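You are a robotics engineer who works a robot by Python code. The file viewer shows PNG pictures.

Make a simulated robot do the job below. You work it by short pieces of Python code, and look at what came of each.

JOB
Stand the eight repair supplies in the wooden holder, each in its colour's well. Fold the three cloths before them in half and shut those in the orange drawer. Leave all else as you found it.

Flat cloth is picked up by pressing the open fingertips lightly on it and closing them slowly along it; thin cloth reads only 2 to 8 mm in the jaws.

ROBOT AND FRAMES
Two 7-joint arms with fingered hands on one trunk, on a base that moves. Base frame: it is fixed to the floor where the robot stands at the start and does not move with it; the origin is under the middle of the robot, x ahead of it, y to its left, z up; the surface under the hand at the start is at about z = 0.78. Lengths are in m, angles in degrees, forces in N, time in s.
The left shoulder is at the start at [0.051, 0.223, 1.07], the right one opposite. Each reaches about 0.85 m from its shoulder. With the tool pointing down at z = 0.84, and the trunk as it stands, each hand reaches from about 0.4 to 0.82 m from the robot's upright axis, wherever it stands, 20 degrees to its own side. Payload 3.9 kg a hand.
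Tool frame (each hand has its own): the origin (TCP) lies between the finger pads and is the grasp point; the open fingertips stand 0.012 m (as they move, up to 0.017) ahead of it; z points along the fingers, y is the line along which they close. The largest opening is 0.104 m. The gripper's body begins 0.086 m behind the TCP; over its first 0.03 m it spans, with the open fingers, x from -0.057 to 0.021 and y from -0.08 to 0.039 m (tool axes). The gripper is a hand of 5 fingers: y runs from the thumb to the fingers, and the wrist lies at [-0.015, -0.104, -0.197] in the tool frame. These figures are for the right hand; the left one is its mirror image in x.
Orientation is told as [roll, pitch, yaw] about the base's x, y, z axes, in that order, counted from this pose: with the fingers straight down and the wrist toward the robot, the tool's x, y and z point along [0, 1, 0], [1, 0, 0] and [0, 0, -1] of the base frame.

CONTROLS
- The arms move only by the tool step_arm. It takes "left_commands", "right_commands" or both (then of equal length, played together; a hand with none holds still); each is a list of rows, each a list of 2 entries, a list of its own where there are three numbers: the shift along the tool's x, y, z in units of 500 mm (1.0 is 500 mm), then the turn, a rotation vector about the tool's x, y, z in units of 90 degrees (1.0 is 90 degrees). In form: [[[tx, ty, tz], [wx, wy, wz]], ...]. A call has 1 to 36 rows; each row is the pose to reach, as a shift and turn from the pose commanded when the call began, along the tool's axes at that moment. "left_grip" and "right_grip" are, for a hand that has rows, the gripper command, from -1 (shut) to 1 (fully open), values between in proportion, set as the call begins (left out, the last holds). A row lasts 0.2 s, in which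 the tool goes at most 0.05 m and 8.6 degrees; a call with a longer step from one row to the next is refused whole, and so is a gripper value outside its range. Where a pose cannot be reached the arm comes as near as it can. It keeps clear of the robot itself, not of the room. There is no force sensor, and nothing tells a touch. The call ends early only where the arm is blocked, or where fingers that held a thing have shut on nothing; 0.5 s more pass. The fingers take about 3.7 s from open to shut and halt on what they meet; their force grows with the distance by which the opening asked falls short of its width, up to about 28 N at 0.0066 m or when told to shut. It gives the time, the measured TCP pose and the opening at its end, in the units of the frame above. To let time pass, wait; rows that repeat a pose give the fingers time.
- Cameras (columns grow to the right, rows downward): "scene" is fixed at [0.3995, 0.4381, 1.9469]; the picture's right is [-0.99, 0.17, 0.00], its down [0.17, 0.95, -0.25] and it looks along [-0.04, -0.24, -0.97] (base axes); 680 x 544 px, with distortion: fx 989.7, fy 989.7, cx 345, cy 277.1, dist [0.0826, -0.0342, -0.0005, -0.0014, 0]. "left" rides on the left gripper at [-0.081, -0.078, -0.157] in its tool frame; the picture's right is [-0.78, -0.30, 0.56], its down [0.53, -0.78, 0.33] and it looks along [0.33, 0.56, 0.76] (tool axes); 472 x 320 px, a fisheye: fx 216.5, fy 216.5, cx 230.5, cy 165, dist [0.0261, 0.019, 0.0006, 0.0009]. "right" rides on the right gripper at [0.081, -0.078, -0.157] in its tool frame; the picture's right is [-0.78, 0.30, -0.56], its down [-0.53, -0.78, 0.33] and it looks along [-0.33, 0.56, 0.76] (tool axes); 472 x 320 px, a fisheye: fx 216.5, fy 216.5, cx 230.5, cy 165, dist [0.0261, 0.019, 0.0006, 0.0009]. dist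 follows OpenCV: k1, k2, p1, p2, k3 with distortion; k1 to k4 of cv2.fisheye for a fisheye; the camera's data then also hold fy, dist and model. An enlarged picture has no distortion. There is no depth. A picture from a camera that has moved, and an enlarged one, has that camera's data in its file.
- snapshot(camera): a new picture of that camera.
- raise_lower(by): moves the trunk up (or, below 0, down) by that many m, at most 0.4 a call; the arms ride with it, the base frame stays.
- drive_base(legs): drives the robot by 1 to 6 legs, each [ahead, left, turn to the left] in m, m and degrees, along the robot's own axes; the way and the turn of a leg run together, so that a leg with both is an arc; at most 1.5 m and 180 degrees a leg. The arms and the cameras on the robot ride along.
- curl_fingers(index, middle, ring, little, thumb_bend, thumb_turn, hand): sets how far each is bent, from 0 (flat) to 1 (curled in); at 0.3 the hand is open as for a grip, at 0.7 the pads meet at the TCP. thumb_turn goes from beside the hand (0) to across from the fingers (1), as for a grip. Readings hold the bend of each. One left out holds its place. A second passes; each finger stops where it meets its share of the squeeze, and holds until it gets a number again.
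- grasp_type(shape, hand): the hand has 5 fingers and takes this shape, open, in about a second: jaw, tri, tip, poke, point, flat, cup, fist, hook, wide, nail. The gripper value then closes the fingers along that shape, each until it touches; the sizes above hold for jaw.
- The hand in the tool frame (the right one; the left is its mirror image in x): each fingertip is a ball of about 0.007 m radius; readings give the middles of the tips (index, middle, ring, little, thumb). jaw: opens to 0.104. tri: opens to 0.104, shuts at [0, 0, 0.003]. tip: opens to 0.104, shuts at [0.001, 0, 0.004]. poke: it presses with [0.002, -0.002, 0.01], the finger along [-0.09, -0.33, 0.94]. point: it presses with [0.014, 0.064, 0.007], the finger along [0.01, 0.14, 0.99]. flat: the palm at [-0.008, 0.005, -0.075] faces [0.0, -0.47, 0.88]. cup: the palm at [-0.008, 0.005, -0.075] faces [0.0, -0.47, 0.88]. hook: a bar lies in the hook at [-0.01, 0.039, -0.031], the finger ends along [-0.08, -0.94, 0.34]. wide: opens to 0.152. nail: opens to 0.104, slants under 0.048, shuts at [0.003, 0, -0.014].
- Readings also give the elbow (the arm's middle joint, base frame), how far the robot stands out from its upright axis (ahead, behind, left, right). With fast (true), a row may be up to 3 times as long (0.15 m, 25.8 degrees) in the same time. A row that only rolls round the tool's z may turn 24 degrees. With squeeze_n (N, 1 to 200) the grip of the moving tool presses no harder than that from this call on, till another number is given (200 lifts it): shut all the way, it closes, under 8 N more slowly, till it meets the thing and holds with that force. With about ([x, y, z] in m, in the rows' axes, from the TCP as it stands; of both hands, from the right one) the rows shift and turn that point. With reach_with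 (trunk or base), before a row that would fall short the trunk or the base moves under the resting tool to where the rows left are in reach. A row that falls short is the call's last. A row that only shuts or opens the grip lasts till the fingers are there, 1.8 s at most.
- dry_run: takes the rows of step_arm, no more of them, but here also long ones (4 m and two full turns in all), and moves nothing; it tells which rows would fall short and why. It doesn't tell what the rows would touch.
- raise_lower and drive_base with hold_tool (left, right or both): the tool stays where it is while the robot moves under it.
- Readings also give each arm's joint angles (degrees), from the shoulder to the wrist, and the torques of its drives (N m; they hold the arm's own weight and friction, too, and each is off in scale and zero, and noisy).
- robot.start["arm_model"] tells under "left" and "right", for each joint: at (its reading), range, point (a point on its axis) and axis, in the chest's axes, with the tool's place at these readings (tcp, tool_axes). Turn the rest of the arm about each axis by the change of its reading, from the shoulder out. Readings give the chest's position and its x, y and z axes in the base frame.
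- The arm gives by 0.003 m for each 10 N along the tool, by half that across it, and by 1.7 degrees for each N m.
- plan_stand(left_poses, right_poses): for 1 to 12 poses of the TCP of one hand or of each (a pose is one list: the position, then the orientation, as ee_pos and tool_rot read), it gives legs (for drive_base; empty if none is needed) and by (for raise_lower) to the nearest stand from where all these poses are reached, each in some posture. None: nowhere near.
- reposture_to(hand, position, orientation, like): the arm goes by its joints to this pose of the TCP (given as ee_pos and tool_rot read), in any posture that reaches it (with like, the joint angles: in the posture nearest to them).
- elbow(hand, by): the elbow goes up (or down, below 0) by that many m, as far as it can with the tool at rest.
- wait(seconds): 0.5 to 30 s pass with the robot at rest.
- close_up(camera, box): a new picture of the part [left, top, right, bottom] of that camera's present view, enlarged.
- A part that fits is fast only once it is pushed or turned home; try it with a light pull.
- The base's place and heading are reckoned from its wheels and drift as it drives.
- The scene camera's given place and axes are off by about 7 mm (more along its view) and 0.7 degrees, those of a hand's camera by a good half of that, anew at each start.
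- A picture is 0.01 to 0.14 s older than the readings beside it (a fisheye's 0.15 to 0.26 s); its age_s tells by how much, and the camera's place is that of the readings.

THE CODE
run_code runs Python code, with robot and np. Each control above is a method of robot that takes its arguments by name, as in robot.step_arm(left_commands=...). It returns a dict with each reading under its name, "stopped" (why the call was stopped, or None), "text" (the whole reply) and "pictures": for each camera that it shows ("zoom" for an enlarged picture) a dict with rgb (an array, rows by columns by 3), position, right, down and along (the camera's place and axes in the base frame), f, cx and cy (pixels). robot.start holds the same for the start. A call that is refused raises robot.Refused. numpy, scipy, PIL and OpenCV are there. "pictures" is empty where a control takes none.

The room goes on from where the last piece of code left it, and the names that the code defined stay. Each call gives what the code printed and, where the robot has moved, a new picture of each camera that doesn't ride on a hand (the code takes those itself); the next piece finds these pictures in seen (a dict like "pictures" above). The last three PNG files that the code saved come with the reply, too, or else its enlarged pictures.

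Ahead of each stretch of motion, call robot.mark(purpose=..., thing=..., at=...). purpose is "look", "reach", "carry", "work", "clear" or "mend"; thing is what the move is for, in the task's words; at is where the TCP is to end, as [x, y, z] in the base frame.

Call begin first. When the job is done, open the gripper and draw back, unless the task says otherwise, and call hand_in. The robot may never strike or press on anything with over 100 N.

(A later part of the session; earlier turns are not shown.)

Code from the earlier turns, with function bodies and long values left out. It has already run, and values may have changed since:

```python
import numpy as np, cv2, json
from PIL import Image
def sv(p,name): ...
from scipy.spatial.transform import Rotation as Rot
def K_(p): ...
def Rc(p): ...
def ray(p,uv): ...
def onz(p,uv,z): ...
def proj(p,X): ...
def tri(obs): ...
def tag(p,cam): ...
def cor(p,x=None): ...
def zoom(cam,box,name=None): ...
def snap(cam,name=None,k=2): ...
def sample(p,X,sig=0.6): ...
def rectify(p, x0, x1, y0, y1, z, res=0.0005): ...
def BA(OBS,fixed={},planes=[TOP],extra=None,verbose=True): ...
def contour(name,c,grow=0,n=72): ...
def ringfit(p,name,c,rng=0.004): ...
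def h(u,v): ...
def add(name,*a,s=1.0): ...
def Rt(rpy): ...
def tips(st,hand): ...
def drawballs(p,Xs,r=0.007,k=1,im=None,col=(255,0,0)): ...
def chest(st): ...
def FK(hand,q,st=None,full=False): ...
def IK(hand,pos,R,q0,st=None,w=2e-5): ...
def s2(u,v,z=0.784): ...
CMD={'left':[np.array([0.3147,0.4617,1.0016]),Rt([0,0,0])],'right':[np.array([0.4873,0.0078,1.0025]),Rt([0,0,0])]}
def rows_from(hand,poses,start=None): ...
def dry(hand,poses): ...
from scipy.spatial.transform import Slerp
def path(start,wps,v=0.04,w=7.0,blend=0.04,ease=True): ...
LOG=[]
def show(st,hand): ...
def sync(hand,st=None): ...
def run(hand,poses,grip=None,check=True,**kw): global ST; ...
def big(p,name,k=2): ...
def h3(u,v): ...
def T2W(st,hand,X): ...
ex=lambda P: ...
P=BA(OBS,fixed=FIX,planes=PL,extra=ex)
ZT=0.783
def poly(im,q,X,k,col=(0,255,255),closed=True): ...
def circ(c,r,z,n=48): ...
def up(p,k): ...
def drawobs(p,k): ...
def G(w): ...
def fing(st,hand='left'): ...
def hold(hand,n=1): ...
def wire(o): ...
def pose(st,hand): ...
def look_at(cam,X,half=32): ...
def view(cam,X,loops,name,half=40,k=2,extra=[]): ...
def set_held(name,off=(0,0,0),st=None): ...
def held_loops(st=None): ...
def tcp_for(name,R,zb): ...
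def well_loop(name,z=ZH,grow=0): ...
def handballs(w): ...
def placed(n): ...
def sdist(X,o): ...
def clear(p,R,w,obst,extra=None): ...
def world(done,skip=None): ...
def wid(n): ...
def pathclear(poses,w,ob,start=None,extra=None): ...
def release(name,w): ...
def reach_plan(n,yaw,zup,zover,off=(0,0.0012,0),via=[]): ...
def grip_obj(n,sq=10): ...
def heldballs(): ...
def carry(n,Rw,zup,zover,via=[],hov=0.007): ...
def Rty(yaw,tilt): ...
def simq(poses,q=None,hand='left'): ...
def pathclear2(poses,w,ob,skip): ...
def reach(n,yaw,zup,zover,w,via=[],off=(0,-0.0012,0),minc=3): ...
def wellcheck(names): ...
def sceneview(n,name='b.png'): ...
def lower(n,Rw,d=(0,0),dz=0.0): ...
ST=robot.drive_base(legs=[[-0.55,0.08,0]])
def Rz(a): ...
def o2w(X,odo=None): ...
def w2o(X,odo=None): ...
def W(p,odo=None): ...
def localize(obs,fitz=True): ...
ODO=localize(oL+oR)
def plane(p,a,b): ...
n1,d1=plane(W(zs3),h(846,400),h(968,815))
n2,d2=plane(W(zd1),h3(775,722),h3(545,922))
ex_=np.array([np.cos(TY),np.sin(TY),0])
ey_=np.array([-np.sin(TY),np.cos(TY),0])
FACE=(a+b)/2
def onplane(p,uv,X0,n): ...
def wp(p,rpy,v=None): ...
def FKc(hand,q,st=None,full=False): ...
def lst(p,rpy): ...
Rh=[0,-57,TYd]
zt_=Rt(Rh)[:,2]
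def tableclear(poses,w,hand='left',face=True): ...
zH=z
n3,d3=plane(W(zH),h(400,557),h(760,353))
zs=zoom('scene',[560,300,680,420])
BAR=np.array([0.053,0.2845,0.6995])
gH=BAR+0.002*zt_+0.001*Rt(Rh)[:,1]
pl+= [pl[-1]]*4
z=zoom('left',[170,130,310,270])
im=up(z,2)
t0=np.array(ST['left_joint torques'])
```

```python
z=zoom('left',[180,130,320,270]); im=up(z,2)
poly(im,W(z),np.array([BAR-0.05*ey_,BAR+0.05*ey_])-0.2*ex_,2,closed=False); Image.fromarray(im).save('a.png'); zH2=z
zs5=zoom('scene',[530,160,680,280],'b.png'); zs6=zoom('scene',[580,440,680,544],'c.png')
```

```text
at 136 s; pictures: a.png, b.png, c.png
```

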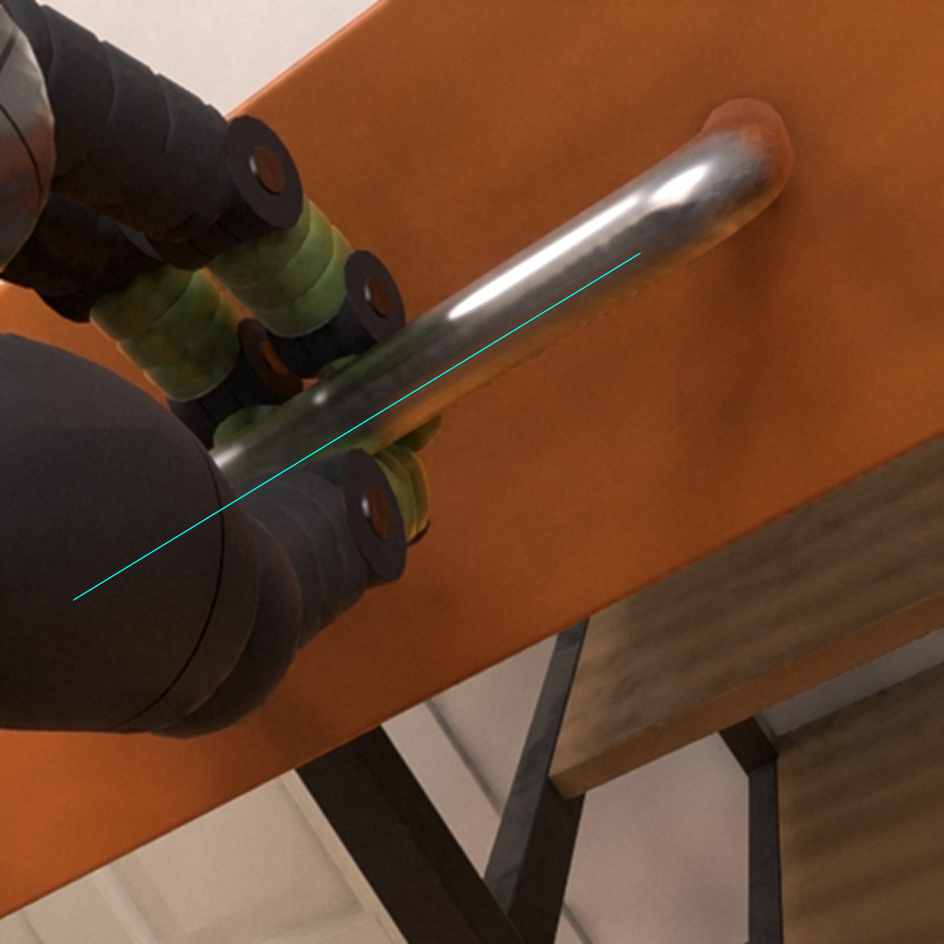

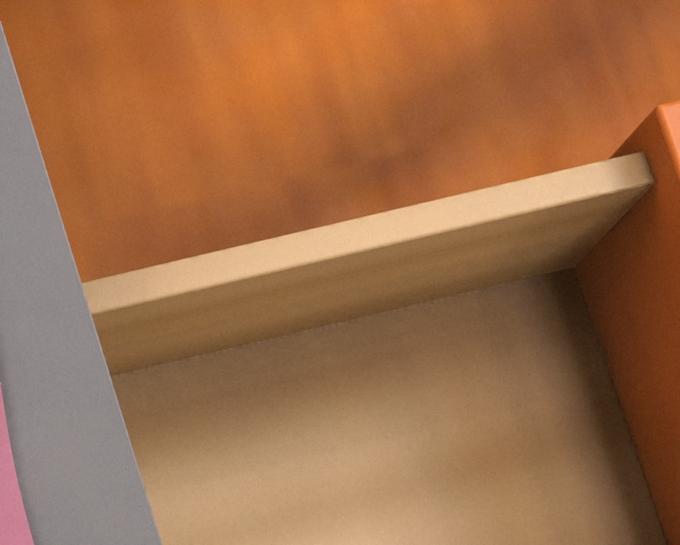

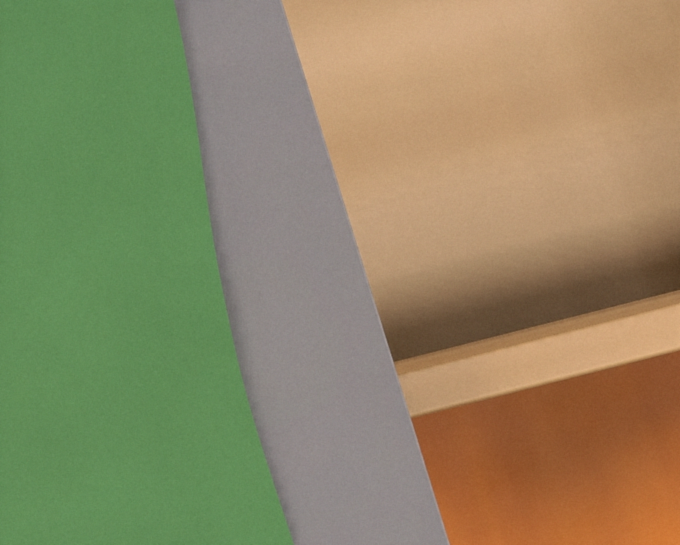

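```python
n4,d4=plane(W(zH2),h(300,425),h(650,215))
print('bar at z .70',np.linalg.solve([n4,[0,0,1],[0,1,0]],[d4,0.700,0.274]),n4)
q=W(zs5)
for z_ in(0.755,0.745,0.735): print(z_,'panel corner',onz(q,(658,105),z_),'side top in',onz(q,(654,183),z_),onz(q,(92,315),z_),'left side in',onz(W(zs6),(398,378),z_),onz(W(zs6),(679,305),z_))
for z_ in(0.675,0.665,0.655): print(z_,'floor corner',onz(q,(575,267),z_),onz(q,(112,376),z_),'left',onz(W(zs6),(394,362),z_))
Lq=snap('left'); q=W(Lq)
FACE2=BAR-0.2*ex_+0.038*ex_
for n,uv in dict(tr=(755,63),br=(873,241),bl=(305,561)).items(): print(n,onplane(q,h(*uv),FACE2,ex_))
print('post',onplane(W(zH2),h(745,140),FACE2,ex_))
```

```text
bar at z .70 [-0.105  0.274  0.7  ] [-0.0877  0.0108 -0.9961]
0.755 panel corner [-0.0852  0.0796  0.755 ] side top in [-0.078   0.1018  0.755 ] [0.085  0.1115 0.755 ] left side in [0.0646 0.4652 0.755 ] [-0.0009  0.461   0.755 ]
0.745 panel corner [-0.0893  0.0766  0.745 ] side top in [-0.0821  0.0989  0.745 ] [0.0823 0.1087 0.745 ] left side in [0.0617 0.4655 0.745 ] [-0.0043  0.4612  0.745 ]
0.735 panel corner [-0.0934  0.0736  0.735 ] side top in [-0.0861  0.0961  0.735 ] [0.0796 0.1059 0.735 ] left side in [0.0589 0.4657 0.735 ] [-0.0077  0.4614  0.735 ]
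0.675 floor corner [-0.0806  0.1004  0.675 ] [0.062  0.1088 0.675 ] left [0.0417 0.4632 0.675 ]
0.665 floor corner [-0.0844  0.0977  0.665 ] [0.0593 0.1062 0.665 ] left [0.0389 0.4634 0.665 ]
0.655 floor corner [-0.0882  0.095   0.655 ] [0.0566 0.1036 0.655 ] left [0.036  0.4636 0.655 ]
tr [-0.0977  0.0781  0.7512]
br [-0.0976  0.0763  0.6515]
bl [-0.1198  0.474   0.6503]
post [-0.1051  0.2096  0.7016]
at 136 s; pictures: none, as the robot has not moved
```

```python
robot.mark(purpose='work',thing='orange drawer',at=w2o(gH-0.27*ex_).tolist())
run('left',path(CMD['left'],[wp(gH-0.268*ex_+[0,0,-0.005],Rh,0.009)]),grip=-1,squeeze_n=10); fing(ST); print(ST['left_joint torques'],CMD['left'][0])
z=zoom('left',[180,130,320,270],'a.png'); snap('right','b.png')
```

```text
t=138.4 stopped=None left: pos [-0.2128, 0.2751, 0.6953] rot [-0.3, -57.3, 4.0] w 0.0038 q [33.2, 49.0, -107.0, 117.4, -77.5, -99.4, 114.5] elbow [-0.42, 0.542, 0.858]
  bend [0.7, 0.71, 1.0, 1.0, 0.71, 1.0] w 0.0038 tips [[-0.0082, 0.0089, 0.0028], [0.0085, 0.0053, 0.0018], [0.0251, -0.004, -0.0652], [0.0374, -0.0045, -0.0716], [-0.0009, -0.0046, 0.0019]]
[5.11, 5.56, 3.15, 7.09, -2.58, -1.24, 0.09] [-0.2158  0.275   0.6949]
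at 138 s; pictures: scene, a.png, b.png
```

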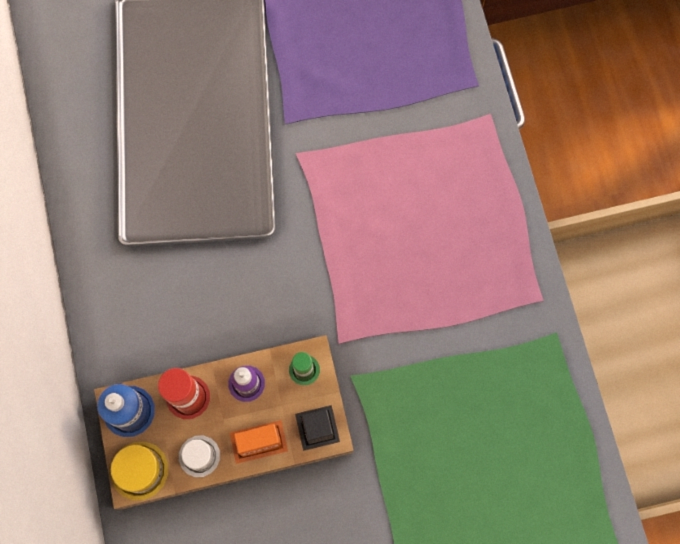

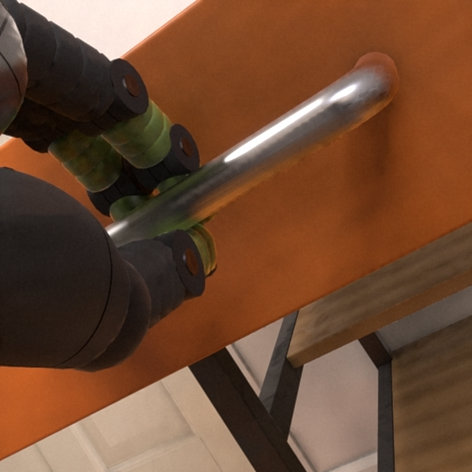

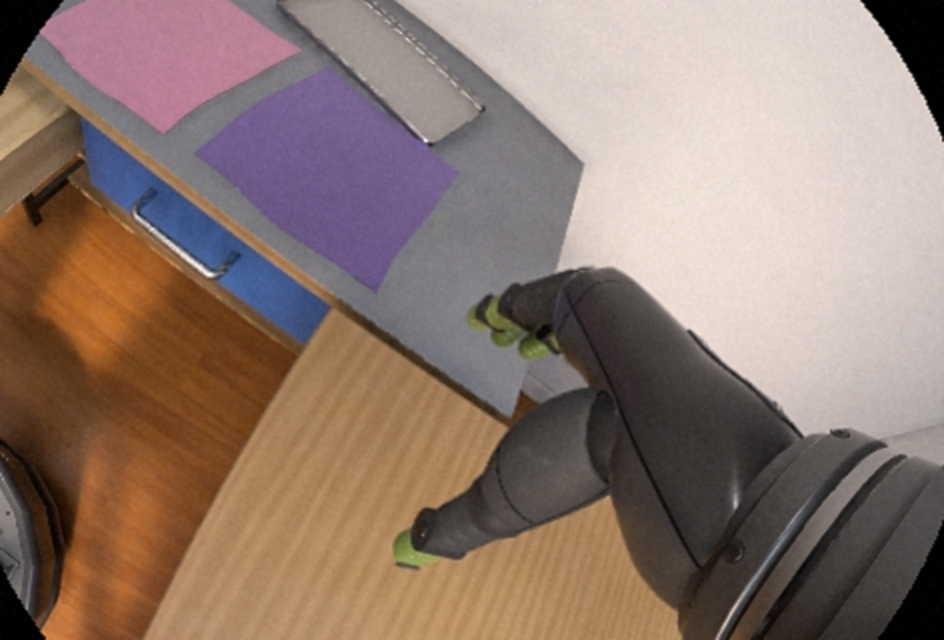

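```python
def base_w(st=None):
    b=(st or ST)['robot x, y, heading']; return o2w([b[0],b[1],0])[:2],b[2]+np.degrees(ODO[3])
print(base_w())
def ik_at(hand,pw,rpy,base,q0):
    b,hd=base_w(); p,R=wp(np.array(pw)-np.r_[np.array(base)-b,0],rpy); q,e=IK(hand,p,R,q0)
    J=FK(hand,q,full=True)[2]; return q,e,o2w(J[3])+np.r_[np.array(base)-b,0]
qn=np.array([70,30,-65,80,30,-70,50.])
# mirrored joint signs for the right arm
for cand in ([70,30,-65,80,30,-70,50],[70,30,-65,80,-30,-70,-50],[70,30,65,80,-30,-70,-50]):
    print(cand,FK('right',np.array(cand,float))[0]-ST['chest position'],FK('left',qn)[0]-ST['chest position'],FK('right',np.array(cand,float))[1][:,1],FK('left',qn)[1][:,1])
CL={'pink':(0.252,0.085),'green':(0.236,0.374),'purple':(0.27,-0.204)}
for name,base in(('pink',(-0.38,0.2)),('pink',(-0.38,0.1)),('green',(-0.38,0.2)),('purple',(-0.38,-0.05))):
    c=CL[name]; print(name,base)
    for hand,s in(('left',1),('right',-1)):
        q=qn.copy()
        for pw in[(c[0],c[1]+s*.103,0.793),(c[0],c[1]+s*.103,0.93)]+([(0.04,0.285+s*.103,0.82),(-0.08,0.278+s*.103,0.69)] if name!='purple' else []):
            q,e,el=ik_at(hand,pw,(0,0,2-10*s),base,q); print('  ',hand,np.round(pw,2),q.round(),round(e*1000),el.round(2))
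```

```text
(array([-0.5499,  0.0794]), np.float64(0.8217421879894291))
[70, 30, -65, 80, 30, -70, 50] [ 0.6556 -0.1729 -0.309 ] [ 0.648   0.1968 -0.3081] [ 0.9962 -0.035   0.0804] [0.994  0.0749 0.0808]
[70, 30, -65, 80, -30, -70, -50] [ 0.7167 -0.2932 -0.0832] [ 0.648   0.1968 -0.3081] [ 0.8282  0.2084 -0.5204] [0.994  0.0749 0.0808]
[70, 30, 65, 80, -30, -70, -50] [ 0.3606 -0.8113 -0.1433] [ 0.648   0.1968 -0.3081] [ 0.6823 -0.6854  0.2547] [0.994  0.0749 0.0808]
pink (-0.38, 0.2)
   left [0.25 0.19 0.79] [ 75.   9. -67.  73.  34. -75.  49.] 0 [-0.03  0.46  0.95]
   left [0.25 0.19 0.93] [ 87.   7. -61.  74.  43. -88.  46.] 0 [-0.01  0.45  1.02]
   left [0.04 0.39 0.82] [ 62.  58. -61. 136.  43. -83.  62.] 0 [-0.18  0.69  0.97]
   left [-0.08  0.38  0.69] [ 36.  62. -76. 141.   5. -73.  75.] 13 [-0.25  0.7   0.92]
   right [ 0.25 -0.02  0.79] [ 70.  42. -60.  87.  51. -65.  29.] 0 [-0.09 -0.23  0.95]
   right [ 0.25 -0.02  0.93] [ 84.  41. -56.  87.  59. -80.  27.] 0 [-0.07 -0.22  1.01]
   right [0.04 0.18 0.82] [  67.   24.  -69.  126.   32. -102.   70.] 0 [-0.06 -0.14  0.91]
   right [-0.08  0.18  0.69] [  48.   28.  -91.  134.    3. -100.   82.] 0 [-0.13 -0.16  0.84]
pink (-0.38, 0.1)
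   left [0.25 0.19 0.79] [ 73.  23. -64.  83.  39. -73.  44.] 0 [-0.05  0.44  0.94]
   left [0.25 0.19 0.93] [ 86.  22. -59.  83.  48. -86.  41.] 0 [-0.03  0.43  1.01]
   left [0.04 0.39 0.82] [ 67.  79. -67. 132.  52. -62.  51.] 0 [-0.27  0.64  1.03]
   left [-0.08  0.38  0.69] [ 43.  85. -84. 140.   5. -50.  80.] 0 [-0.31  0.65  1.03]
   right [ 0.25 -0.02  0.79] [ 72.  30. -63.  85.  43. -71.  39.] 0 [-0.06 -0.27  0.94]
   right [ 0.25 -0.02  0.93] [ 85.  28. -58.  86.  52. -84.  36.] 0 [-0.03 -0.26  1.01]
   right [0.04 0.18 0.82] [  70.    7.  -74.  112.   29. -104.   75.] 0 [-0.03 -0.14  0.92]
   right [-0.08  0.18  0.69] [  54.    8.  -95.  120.    9. -104.   89.] 0 [-0.09 -0.15  0.84]
green (-0.38, 0.2)
   left [0.24 0.48 0.79] [ 68.  48. -59.  88.  53. -64.  28.] 0 [-0.13  0.65  0.96]
   left [0.24 0.48 0.93] [ 82.  47. -55.  89.  62. -79.  25.] 0 [-0.11  0.65  1.01]
   left [0.04 0.39 0.82] [ 61.  58. -59. 136.  42. -83.  61.] 0 [-0.18  0.69  0.96]
   left [-0.08  0.38  0.69] [ 35.  61. -74. 141.   6. -74.  74.] 13 [-0.25  0.7   0.92]
   right [0.24 0.27 0.79] [ 75.   3. -68.  71.  33. -76.  50.] 0 [-0.02 -0.02  0.95]
   right [0.24 0.27 0.93] [ 88.   1. -61.  72.  41. -88.  47.] 0 [-0.   -0.01  1.02]
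   right [0.04 0.18 0.82] [  66.   24.  -68.  126.   32. -103.   70.] 0 [-0.06 -0.14  0.91]
   right [-0.08  0.18  0.69] [  48.   28.  -90.  134.    3. -100.   82.] 0 [-0.13 -0.16  0.84]
purple (-0.38, -0.05)
   left [ 0.27 -0.1   0.79] [ 77.   1. -67.  62.  34. -72.  48.] 0 [-0.02  0.16  0.96]
   left [ 0.27 -0.1   0.93] [ 89.  -1. -61.  63.  41. -85.  44.] 0 [-0.01  0.15  1.03]
   right [ 0.27 -0.31  0.79] [ 70.  43. -58.  80.  55. -63.  21.] 0 [-0.1  -0.48  0.96]
   right [ 0.27 -0.31  0.93] [ 84.  42. -55.  81.  61. -78.  20.] 0 [-0.07 -0.48  1.01]
at 138 s; pictures: none, as the robot has not moved
```

```python
b0,_=base_w(); B1=np.array([-0.42,0.20]); dB=np.r_[B1-b0,0]
def clothpts(n):
    c={'pink':('pinkc','pink3','pink2','pink4'),'purple':('pur1','pur3','pur2','pur4'),'green':('green3','green4','greenc','green2')}[n]
    return (P[c[0]]+P[c[1]])/2,(P[c[2]]+P[c[3]])/2
mL,mR=clothpts('pink'); u=(mL-mR)/np.linalg.norm(mL-mR); cy=np.degrees(np.arctan2(-u[0],u[1])); print(mL,mR,cy)
gL=mL-0.021*u; gR=mR+0.021*u
sL=wp(np.r_[gL[:2],0.88]-dB,(0,0,cy-10)); sR=wp(np.r_[gR[:2],0.90]-dB,(0,0,cy+10))
q0=np.array(ST['right_joint angles'])
for s in([80,42,-65,80,58,-68,27],[90,42,-72,80,62,-68,27]):
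    q,e=IK('right',*sR,np.array(s,float)); print('q',q.round(),round(e,4))
    for t in np.linspace(0,1,9):
        p,R,J=FK('right',q0+(q-q0)*t,full=True); print('   ',p.round(3),R[:,2].round(2),'cam',(p+R@[0.081,-0.078,-0.157]).round(2),'elbow',J[3].round(3))
pc=o2w(CMD['left'][0])
pl=path(CMD['left'],[wp(pc-0.035*zt_,Rh,0.015),wp(pc+[-0.035,0,0.13],[0,-40,0],0.035),wp((-0.10,0.2,0.89),[0,-15,-4],0.04),sL+(0.042,)])
print(len(pl),dry('left',pl).split('\n')[0]); s=simq(pl); print([(a[0].round(),round(a[1],3),a[2].round(2)) for a in s[::4]+s[-1:]])
```

```text
[0.2468 0.2099 0.785 ] [ 0.2569 -0.0391  0.7849] 2.3241836142931955
q [ 86.  37. -64.  75.  61. -71.  22.] 0.0
    [-0.024 -0.371  1.   ] [-0.01  0.   -1.  ] cam [-0.11 -0.3   1.16] elbow [-0.399 -0.456  1.084]
    [ 0.027 -0.246  1.057] [ 0.11  0.63 -0.77] cam [-0.07 -0.28  1.22] elbow [-0.372 -0.446  1.083]
    [ 0.061 -0.173  1.152] [ 0.16  0.97 -0.16] cam [-0.03 -0.3   1.27] elbow [-0.345 -0.434  1.079]
    [ 0.1   -0.169  1.236] [0.27 0.81 0.51] cam [ 0.02 -0.34  1.25] elbow [-0.32  -0.42   1.074]
    [ 0.151 -0.212  1.262] [0.52 0.25 0.82] cam [ 0.06 -0.36  1.17] elbow [-0.297 -0.403  1.066]
    [ 0.202 -0.255  1.211] [ 0.77 -0.33  0.54] cam [ 0.06 -0.31  1.09] elbow [-0.275 -0.385  1.057]
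    [ 0.224 -0.258  1.103] [ 0.81 -0.57 -0.13] cam [ 0.05 -0.22  1.04] elbow [-0.256 -0.365  1.046]
    [ 0.198 -0.21   0.985] [ 0.52 -0.39 -0.76] cam [ 0.03 -0.13  1.04] elbow [-0.239 -0.343  1.034]
    [ 0.125 -0.131  0.901] [ 0.  0. -1.] cam [ 0.03 -0.07  1.06] elbow [-0.224 -0.32   1.02 ]
q [ 91.  38. -71.  75.  65. -68.  24.] 0.0
    [-0.024 -0.371  1.   ] [-0.01  0.   -1.  ] cam [-0.11 -0.3   1.16] elbow [-0.399 -0.456  1.084]
    [ 0.025 -0.246  1.054] [ 0.1   0.63 -0.77] cam [-0.07 -0.28  1.22] elbow [-0.373 -0.447  1.083]
    [ 0.059 -0.173  1.145] [ 0.15  0.98 -0.16] cam [-0.02 -0.3   1.26] elbow [-0.347 -0.435  1.081]
    [ 0.099 -0.168  1.226] [0.28 0.82 0.5 ] cam [ 0.02 -0.34  1.24] elbow [-0.323 -0.421  1.077]
    [ 0.153 -0.208  1.251] [0.54 0.27 0.8 ] cam [ 0.06 -0.35  1.17] elbow [-0.3   -0.406  1.072]
    [ 0.203 -0.248  1.201] [ 0.8  -0.3   0.52] cam [ 0.06 -0.31  1.08] elbow [-0.278 -0.388  1.065]
    [ 0.224 -0.251  1.096] [ 0.83 -0.54 -0.15] cam [ 0.04 -0.22  1.03] elbow [-0.258 -0.369  1.057]
    [ 0.197 -0.206  0.982] [ 0.52 -0.37 -0.77] cam [ 0.03 -0.13  1.03] elbow [-0.241 -0.348  1.048]
    [ 0.125 -0.131  0.901] [ 0.  0. -1.] cam [ 0.03 -0.07  1.06] elbow [-0.225 -0.325  1.038]
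18 left hand would fall short: row 6, 7, 8, 9, 10, 11, 12, 13, 14, 15, 16, 17, 18 (row 6: joint 4 at its end (1 is at the shoulder); short by 0.029 m and 5.0 degrees; another posture of the arm reaches the last pose; with reach_with the robot looks for a place from which the rows are in reach)
[(array([  33.,   50., -107.,  118.,  -78., -100.,  114.]), np.float64(0.0), array([-0.42,  0.54,  0.86])), (array([  33.,   59., -107.,  141.,  -74.,  -97.,  101.]), np.float64(0.005), array([-0.44,  0.57,  0.9 ])), (array([  69.,   42.,  -77.,  141.,   12., -104.,   80.]), np.float64(0.062), array([-0.28,  0.51,  0.95])), (array([ 84.,  35., -75., 119.,  38., -87.,  72.]), np.float64(0.0), array([-0.24,  0.48,  1.01])), (array([ 90.,  10., -74.,  70.,  49., -75.,  50.]), np.float64(0.0), array([-0.18,  0.35,  1.03])), (array([ 91.,   7., -74.,  64.,  50., -74.,  47.]), np.float64(0.0), array([-0.18,  0.33,  1.03]))]
at 138 s; pictures: scene
```

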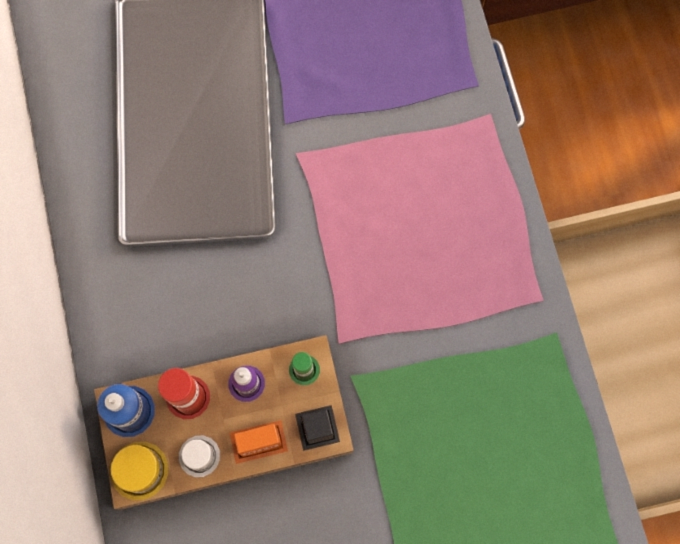

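```python
pl=path(CMD['left'],[wp(pc-0.028*zt_,Rh,0.014),wp((pc[0]-0.018,0.255,0.81),[0,-62,0],0.035),wp((-0.09,0.2,0.85),[0,-48,-3],0.04),sL+(0.042,)])
t=dry('left',pl).split('\n')[0]; print(len(pl),t)
def drawerclear(poses,w,hand='left',opn=0.265):
    B=handballs(w).copy()
    if hand=='right': B[:,0]*=-1
    m={}
    f=FACE-opn*ex_
    for p,R in poses:
        X=o2w(B[:,:3]@R.T+p); L=np.c_[(X-f)@ex_,(X-f)@ey_,X[:,2]]
        for n,(lo,hi) in dict(front=((0,-0.199,0.65),(0.018,0.199,0.756)),lw=((0,0.178,0.65),(0.6,0.19,0.744)),rw=((0,-0.19,0.65),(0.6,-0.178,0.744)),floor=((0,-0.19,0.65),(0.6,0.19,0.669)),table=((opn-0.009,-0.9,0.76),(1,0.4,ZT)),bar=((-0.043,-0.068,0.695),(-0.033,0.068,0.705))).items():
            d=np.linalg.norm(np.maximum(np.maximum(np.array(lo)-L,L-np.array(hi)),0),axis=1)-B[:,3]; m[n]=min(m.get(n,9),d.min())
    return {k:round(v*1000) for k,v in m.items()}
print(drawerclear(pl,0.048))
assert 'every row' in t
robot.mark(purpose='clear',thing='orange drawer',at=sL[0].tolist())
run('left',hold('left'),grip=G(0.048))
robot.mark(purpose='reach',thing='pink cloth',at=sL[0].tolist())
run('left',pl)
snap('left','a.png')
```

```text
18 every row is in reach
{'front': 15, 'lw': 139, 'rw': 102, 'floor': 48, 'table': 84, 'bar': 11}
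t=140.9 stopped=None left: pos [-0.2155, 0.2748, 0.6947] rot [-0.2, -57.0, 3.7] w 0.0485 q [33.1, 49.1, -107.1, 117.6, -77.5, -99.3, 114.4] elbow [-0.42, 0.543, 0.858]
t=145.1 stopped=None left: pos [0.1168, 0.0759, 0.8808] rot [0.0, 0.0, -7.3] w 0.0485 q [88.3, 6.2, -69.2, 63.7, 45.9, -76.1, 45.5] elbow [-0.183, 0.329, 1.019]
at 145 s; pictures: scene, a.png
```

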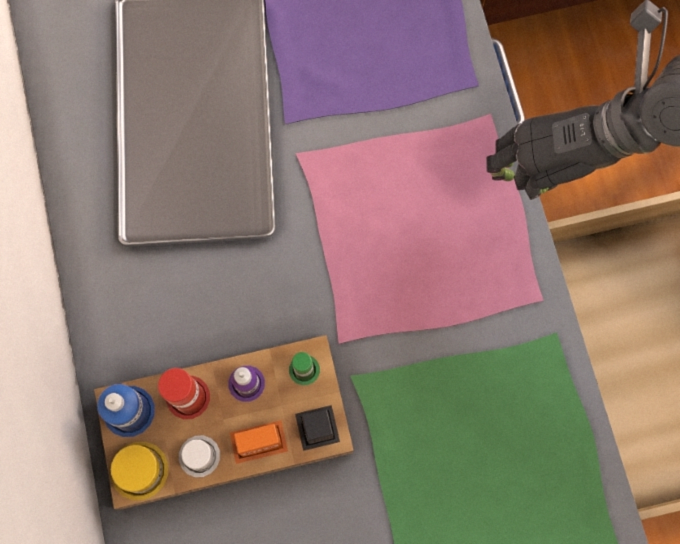

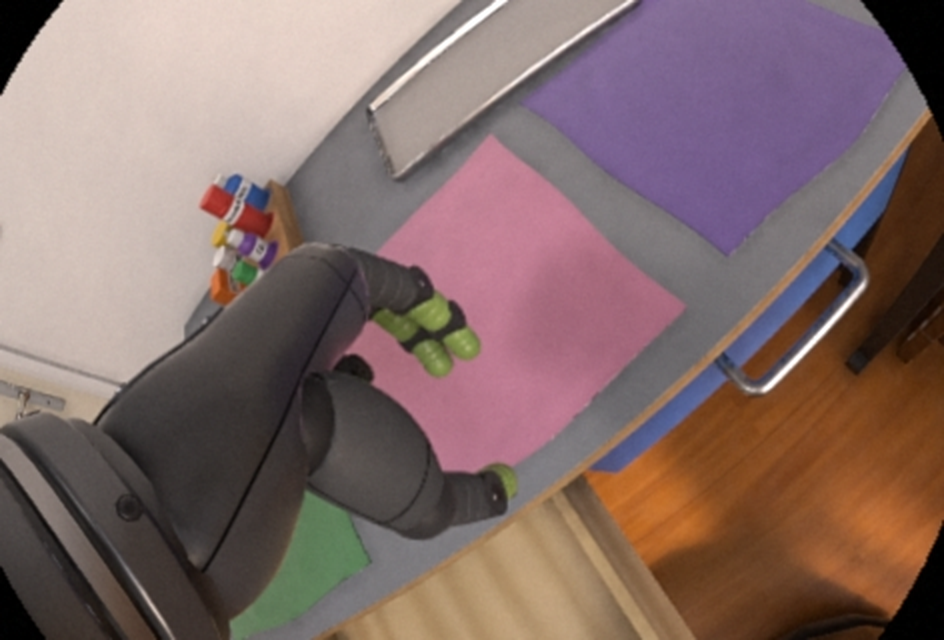

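```python
tpR=sR[0]+[0,-0.035,0.01]; rotR=[0,0,float(cy+10-np.degrees(ODO[3]))]
q,e=IK('right',tpR,Rt(rotR),np.array([88,40,-66,76,62,-70,22.])); print(q.round(),e)
robot.mark(purpose='reach',thing='pink cloth',at=tpR.tolist())
try:
    ST=robot.reposture_to(hand='right',position=tpR.tolist(),orientation=rotR,like=[float(a) for a in q]); LOG.append(ST); show(ST,'right'); CMD['right']=[tpR,Rt(rotR)]
except robot.Refused as e: print('refused',e)
```

```text
[ 88.  41. -65.  74.  65. -71.  19.] 1.3382480474317419e-06
t=151.0 stopped=None right: pos [0.1255, -0.1665, 0.9103] rot [-0.2, 0.3, 12.9] w 0.1037 q [86.9, 40.4, -62.1, 74.1, 64.3, -71.8, 17.7] elbow [-0.236, -0.334, 1.027]
at 151 s; pictures: scene
```

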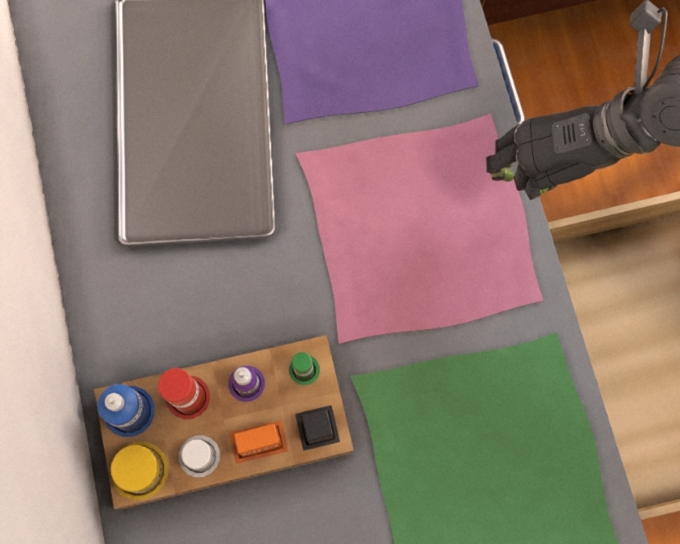

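```python
def drive_to(B):
    global ST
    b,hd=base_w(); d=Rz(-np.radians(hd))@np.r_[np.array(B)-b,0]
    ST=robot.drive_base(legs=[[float(d[0]),float(d[1]),0.0]]); LOG.append(ST); print(ST['stopped'],ST['time'],base_w()); sync('left');sync('right')
    for hnd in('left','right'): print(hnd,o2w(CMD[hnd][0]),ST[hnd+'_tool_rot'],ST[hnd+'_gripper_width'])
ST=robot.grasp_type(shape='tri',hand='right'); fing(ST,'right')
robot.mark(purpose='reach',thing='pink cloth',at=w2o(np.r_[gL[:2],0.88]).tolist())
drive_to(B1)
L3=snap('left','a.png'); R3=snap('right','b.png')
```

```text
bend [0.31, 0.3, 0.92, 0.91, 0.3, 0.97] w 0.102 tips [[0.0088, 0.0572, 0.0031], [-0.0095, 0.0599, 0.0037], [-0.0251, -0.0072, -0.0514], [-0.0367, -0.0092, -0.0544], [0.0, -0.0589, 0.0024]]
None 154.0 (array([-0.4181,  0.1959]), np.float64(0.7217421879894292))
left [0.2486 0.187  0.8799] [0.0, -0.1, -7.1] 0.0485
right [ 0.2558 -0.0552  0.9103] [0.0, 0.1, 13.0] 0.102
at 154 s; pictures: scene, a.png, b.png
```

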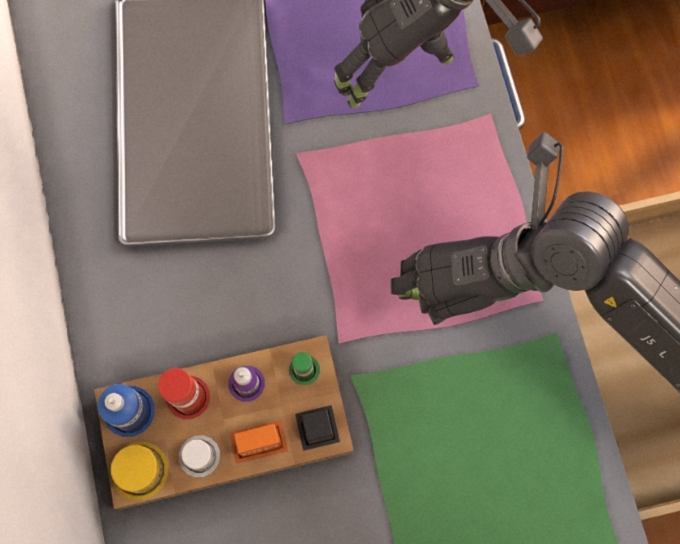

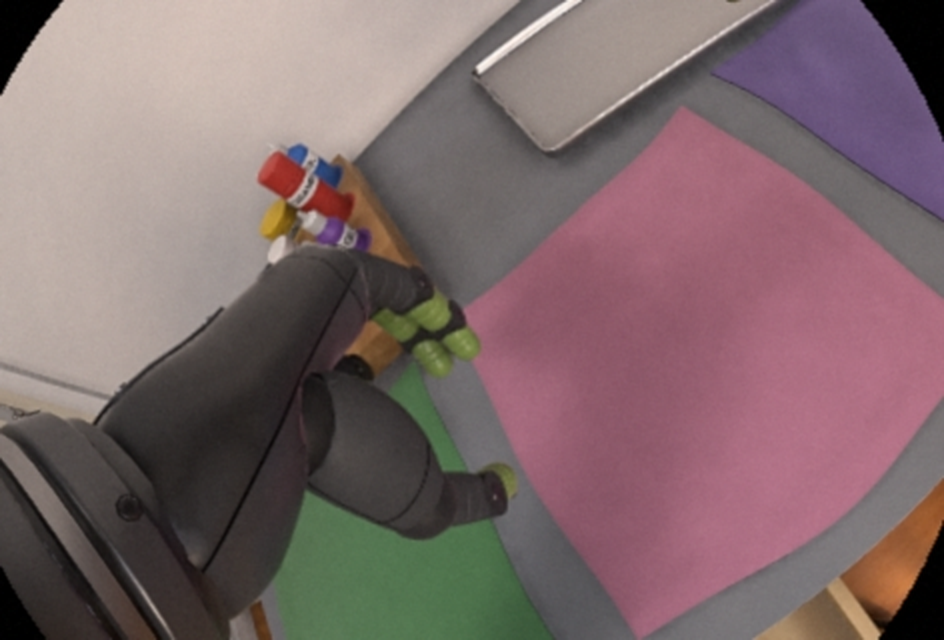

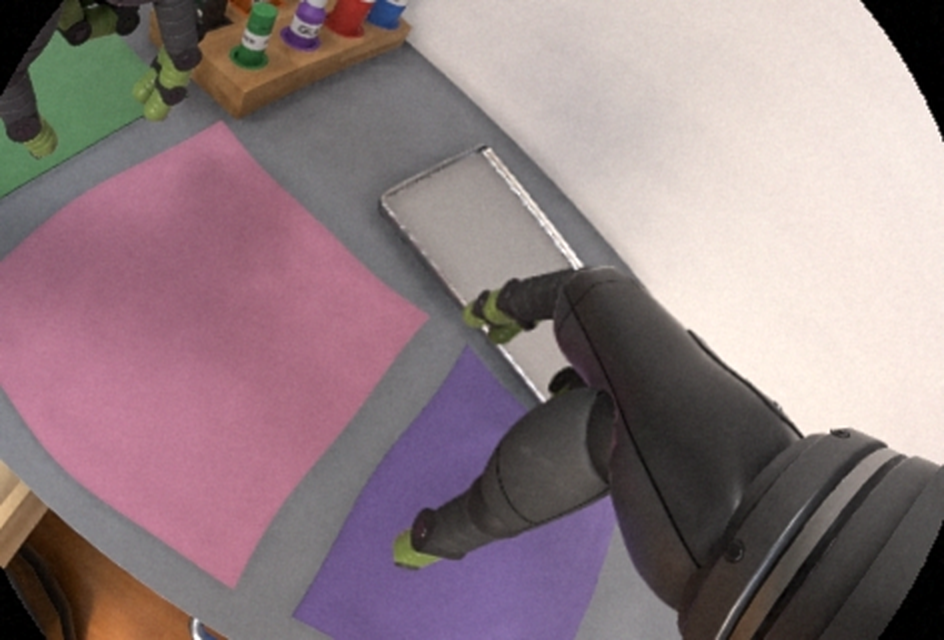

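```python
oL=[(L3,h(*uv),P[n]) for n,uv in dict(pink2=(682,106),pur1=(711,72),pink3=(640,638),greenc=(414,362)).items()]
oR=[(R3,h(*uv),P[n]) for n,uv in dict(pinkc=(222,120),pink2=(430,316),pur1=(469,346),pink4=(234,589),pur3=(293,616)).items()]
odL=localize(oL);odR=localize(oR);ODO=localize(oL+oR)
for hnd in('left','right'): print(hnd,o2w(CMD[hnd][0]))
```

```text
odo [ 0.6914 -3.0269 -0.9035] -0.7205349298115048 res mm [-0.  -0.5 -0.7  0.9 -0.1  1.1  1.4 -1.  -0.5]
odo [ 1.8814 -7.0185 -1.4987] -0.33816217972082346 res mm [ 0.4  0.2  0.3  0.4 -1.3 -0.9  0.1  0.5 -0.1 -0.2 -0.7]
odo [ 1.8245 -6.1378 -1.5444] -0.4189654341845486 res mm [ 0.1  0.3 -0.3  1.7 -2.6  2.5  0.1 -0.6  0.4  0.5  0.6  0.6 -1.  -0.8
  0.8  0.9  0.6  0.1 -0.8]
left [0.2489 0.1875 0.8791]
right [ 0.256  -0.0548  0.9095]
at 154 s; pictures: none, as the robot has not moved
```

```python
def path2(wl,wr,v=0.04,w=7.0,wd=1.5):
    "both hands through paired waypoints, in step"
    seqs=[[CMD['left']]+list(wl),[CMD['right']]+list(wr)]; T=[0]
    for i in range(len(wl)):
        vv=wl[i][2] if len(wl[i])>2 else v
        T.append(T[-1]+max(1e-3,*[max(np.linalg.norm(s[i+1][0]-s[i][0])/vv,np.degrees(Rot.from_matrix(s[i][1].T@s[i+1][1]).magnitude())/w) for s in seqs]))
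    T=np.array(T); n=int(np.ceil(T[-1]+wd-1e-6)); outs=[]
    for s in seqs:
        Ps=np.array([a[0] for a in s]); sl=Slerp(T,Rot.from_matrix(np.array([a[1] for a in s]))); out=[]
        for t in np.linspace(-wd/2,T[-1]+wd/2,n+1)[1:]:
            tt=np.clip(t+np.linspace(-wd/2,wd/2,15),0,T[-1])
            out.append((np.array([np.interp(tt,T,Ps[:,k]).mean() for k in range(3)]),sl(tt).mean().as_matrix()))
        out[-1]=(Ps[-1].copy(),s[-1][1]); outs.append(out)
    return outs
def dry2(pl,pr): return robot.dry_run(left_commands=rows_from('left',pl),right_commands=rows_from('right',pr))['text']
def run2(pl,pr,gl=None,gr=None,check=True,**kw):
    global ST
    assert len(pl)==len(pr)<=36,len(pl)
    if check:
        t=dry2(pl,pr)
        if 'fall short' in t: raise RuntimeError(t)
    a=dict(left_commands=rows_from('left',pl),right_commands=rows_from('right',pr))
    if gl is not None: a['left_grip']=float(gl)
    if gr is not None: a['right_grip']=float(gr)
    ST=robot.step_arm(**a,**kw); LOG.append(ST)
    if ST['stopped']: print(ST['text']); sync('left');sync('right'); raise RuntimeError('stopped: '+str(ST['stopped']))
    CMD['left']=[pl[-1][0].copy(),pl[-1][1]];CMD['right']=[pr[-1][0].copy(),pr[-1][1]]
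    for hnd in('left','right'):
        print(f"t={ST['time']} {hnd} world {o2w(ST[hnd+'_ee_pos'])} err mm {((np.array(ST[hnd+'_ee_pos'])-CMD[hnd][0])*1000).round(1)} rot {ST[hnd+'_tool_rot']} w {ST[hnd+'_gripper_width']} tq {ST[hnd+'_joint torques']}")
def pair(gL,gR,z,cy,v=None,pitch=0,splay=10):
    return wp(np.r_[gL[:2],z],(0,pitch,cy-splay),v),wp(np.r_[gR[:2],z],(0,pitch,cy+splay),v)
def go2(pairs,**kw):
    pl,pr=path2([a for a,b in pairs],[b for a,b in pairs]); run2(pl,pr,**kw)
def handpics(k=1,box=[175,130,315,270]):
    zl=zoom('left',box); zr_=zoom('right',[461-box[2],box[1],461-box[0],box[3]])
    Image.fromarray(np.hstack([zl['rgb'],zr_['rgb']])).resize((1416,708),Image.LANCZOS).save('a.png'); return zl,zr_
gL=mL-0.019*u+[0,0.004,0]; gR=mR+0.021*u   # the left edge bulges 4 mm outward in the middle
robot.mark(purpose='reach',thing='pink cloth',at=w2o(np.r_[gL[:2],0.795]).tolist())
go2([pair(gL,gR,0.815,cy,0.012),pair(gL,gR,0.7965,cy,0.006)],gl=G(0.048),gr=G(0.048))
fing(ST);fing(ST,'right'); handpics()
```

```text
t=157.8 left world [0.247  0.1948 0.797 ] err mm [-0.6 -0.2  0.5] rot [0.0, -0.1, -7.1] w 0.0485 tq [17.92, -0.98, 6.1, 3.15, -0.64, 0.39, 0.04]
t=157.8 right world [ 0.2557 -0.0178  0.7963] err mm [-0.3  0.4 -0.2] rot [0.0, 0.1, 13.0] w 0.0477 tq [18.4, 1.87, 7.27, 2.06, -0.29, 0.65, 0.03]
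  bend [0.52, 0.51, 0.95, 0.96, 0.52, 1.0] w 0.0485 tips [[-0.009, 0.0316, 0.0041], [0.0076, 0.0316, 0.0043], [0.0244, -0.0065, -0.0557], [0.0356, -0.0077, -0.0612], [-0.0004, -0.0321, 0.0029]]
  bend [0.52, 0.51, 0.95, 0.96, 0.52, 1.0] w 0.0477 tips [[0.0089, 0.0305, 0.0042], [-0.0086, 0.0308, 0.0032], [-0.025, -0.0079, -0.0548], [-0.0362, -0.008, -0.062], [-0.0001, -0.0324, 0.0028]]
at 158 s; pictures: scene, a.png
```

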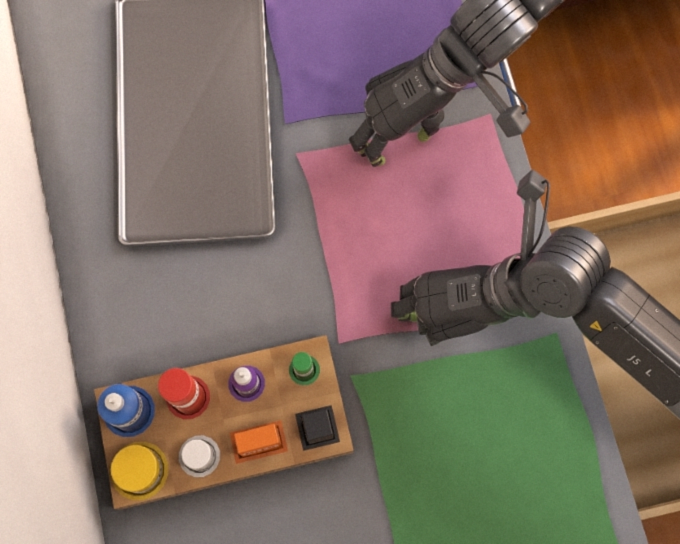

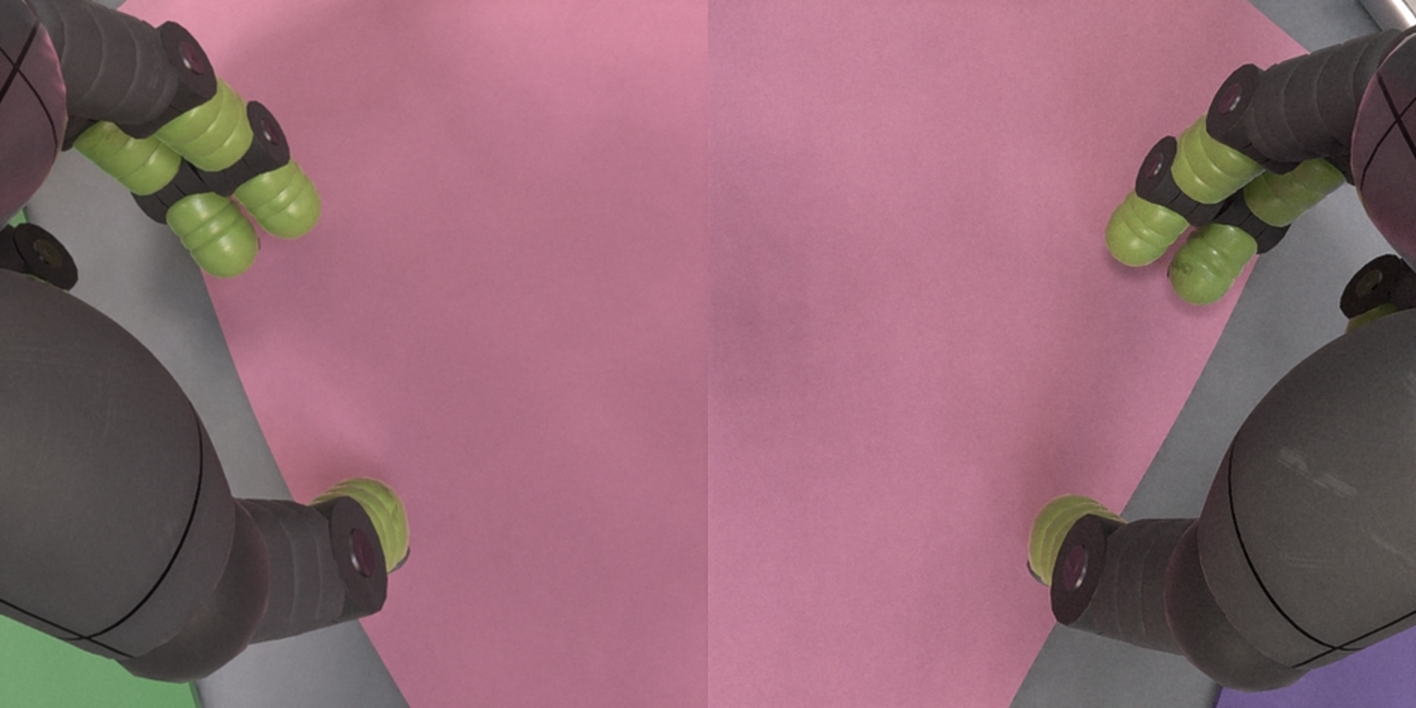

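```python
go2([pair(gL,gR,0.7935,cy,0.004)]); fing(ST);fing(ST,'right'); handpics()
```

```text
t=158.7 left world [0.2467 0.196  0.7939] err mm [-0.9  1.   0.4] rot [0.0, -0.1, -7.1] w 0.0485 tq [17.5, -1.66, 6.31, 2.73, -0.56, 0.56, -0.04]
t=158.7 right world [ 0.256  -0.0182  0.7937] err mm [-0.  -0.   0.2] rot [0.0, 0.1, 13.0] w 0.0477 tq [18.35, 1.53, 7.38, 1.88, -0.32, 0.65, 0.03]
  bend [0.52, 0.51, 0.95, 0.96, 0.52, 1.0] w 0.0485 tips [[-0.009, 0.0316, 0.0041], [0.0076, 0.0316, 0.0043], [0.0244, -0.0065, -0.0557], [0.0356, -0.0077, -0.0612], [-0.0004, -0.0321, 0.0029]]
  bend [0.52, 0.51, 0.95, 0.96, 0.52, 1.0] w 0.0477 tips [[0.0089, 0.0305, 0.0042], [-0.0086, 0.0308, 0.0032], [-0.025, -0.0079, -0.0548], [-0.0362, -0.008, -0.062], [-0.0001, -0.0324, 0.0028]]
at 159 s; pictures: scene, a.png
```

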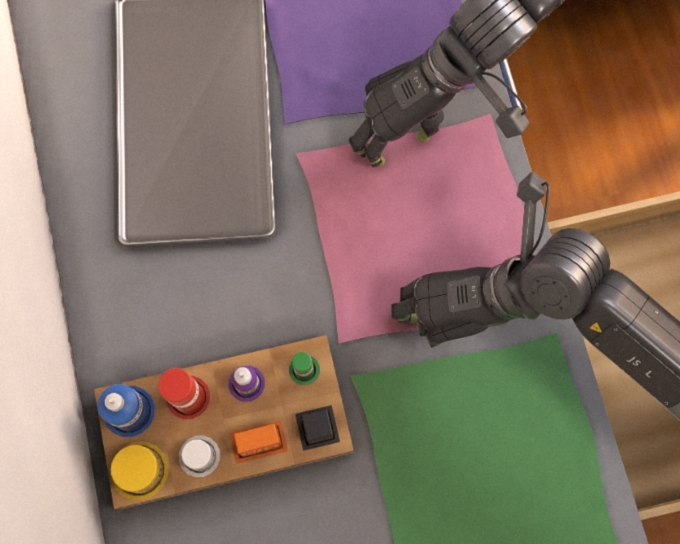

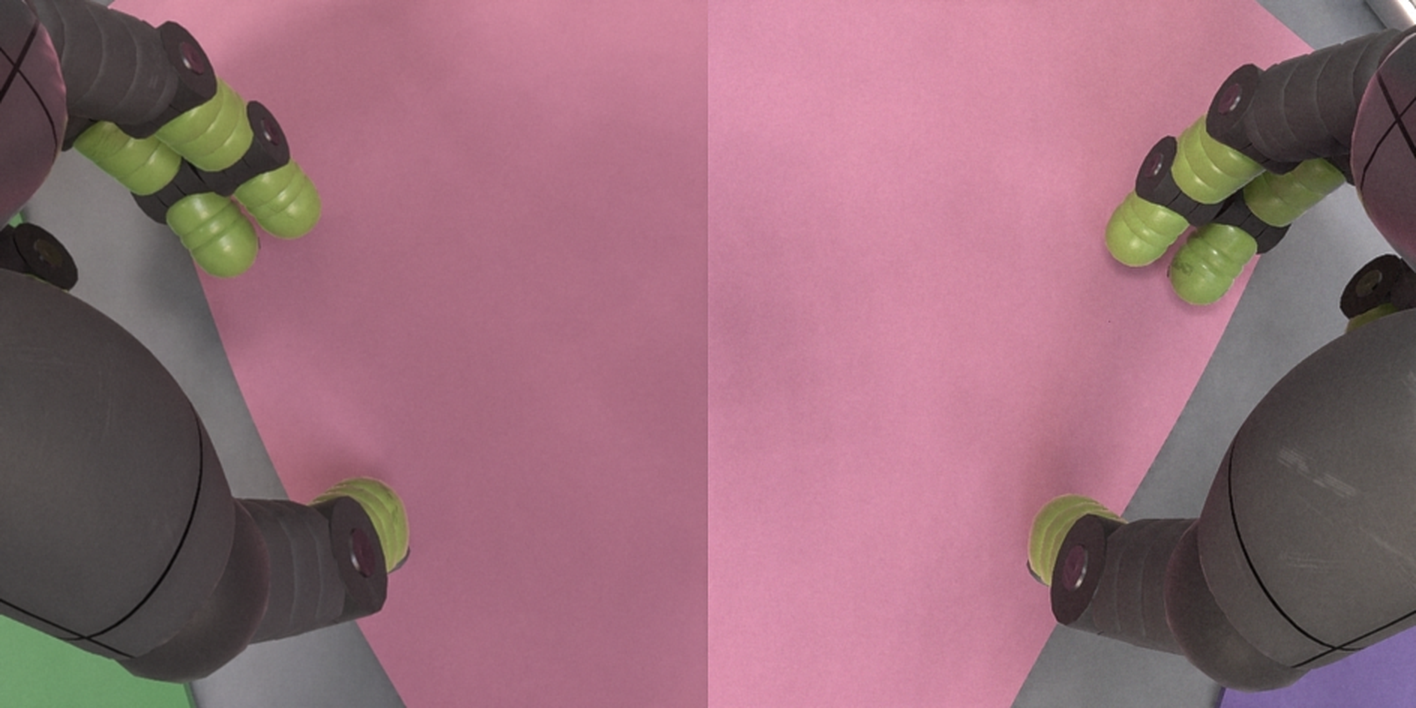

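```python
go2([pair(gL,gR,0.790,cy,0.004)]); fing(ST);fing(ST,'right'); handpics()
```

```text
t=159.9 left world [0.2468 0.195  0.7922] err mm [-0.8  0.   2.2] rot [0.0, -0.1, -7.1] w 0.0486 tq [16.67, -1.06, 5.43, 2.06, -0.46, -0.01, -0.09]
t=159.9 right world [ 0.2563 -0.0177  0.7915] err mm [0.3 0.5 1.5] rot [0.0, 0.0, 13.0] w 0.0483 tq [15.92, 2.01, 6.37, 1.76, -0.3, 0.29, -0.03]
  bend [0.52, 0.51, 0.95, 0.96, 0.51, 1.0] w 0.0486 tips [[-0.009, 0.0316, 0.0041], [0.0093, 0.0316, 0.0038], [0.0244, -0.0065, -0.0557], [0.0356, -0.0077, -0.0612], [-0.0004, -0.0321, 0.0029]]
  bend [0.52, 0.52, 0.95, 0.96, 0.5, 1.0] w 0.0483 tips [[0.0089, 0.0305, 0.0042], [-0.0086, 0.0308, 0.0032], [-0.025, -0.0079, -0.0548], [-0.0362, -0.008, -0.062], [-0.0001, -0.0324, 0.0028]]
at 160 s; pictures: scene, a.png
```

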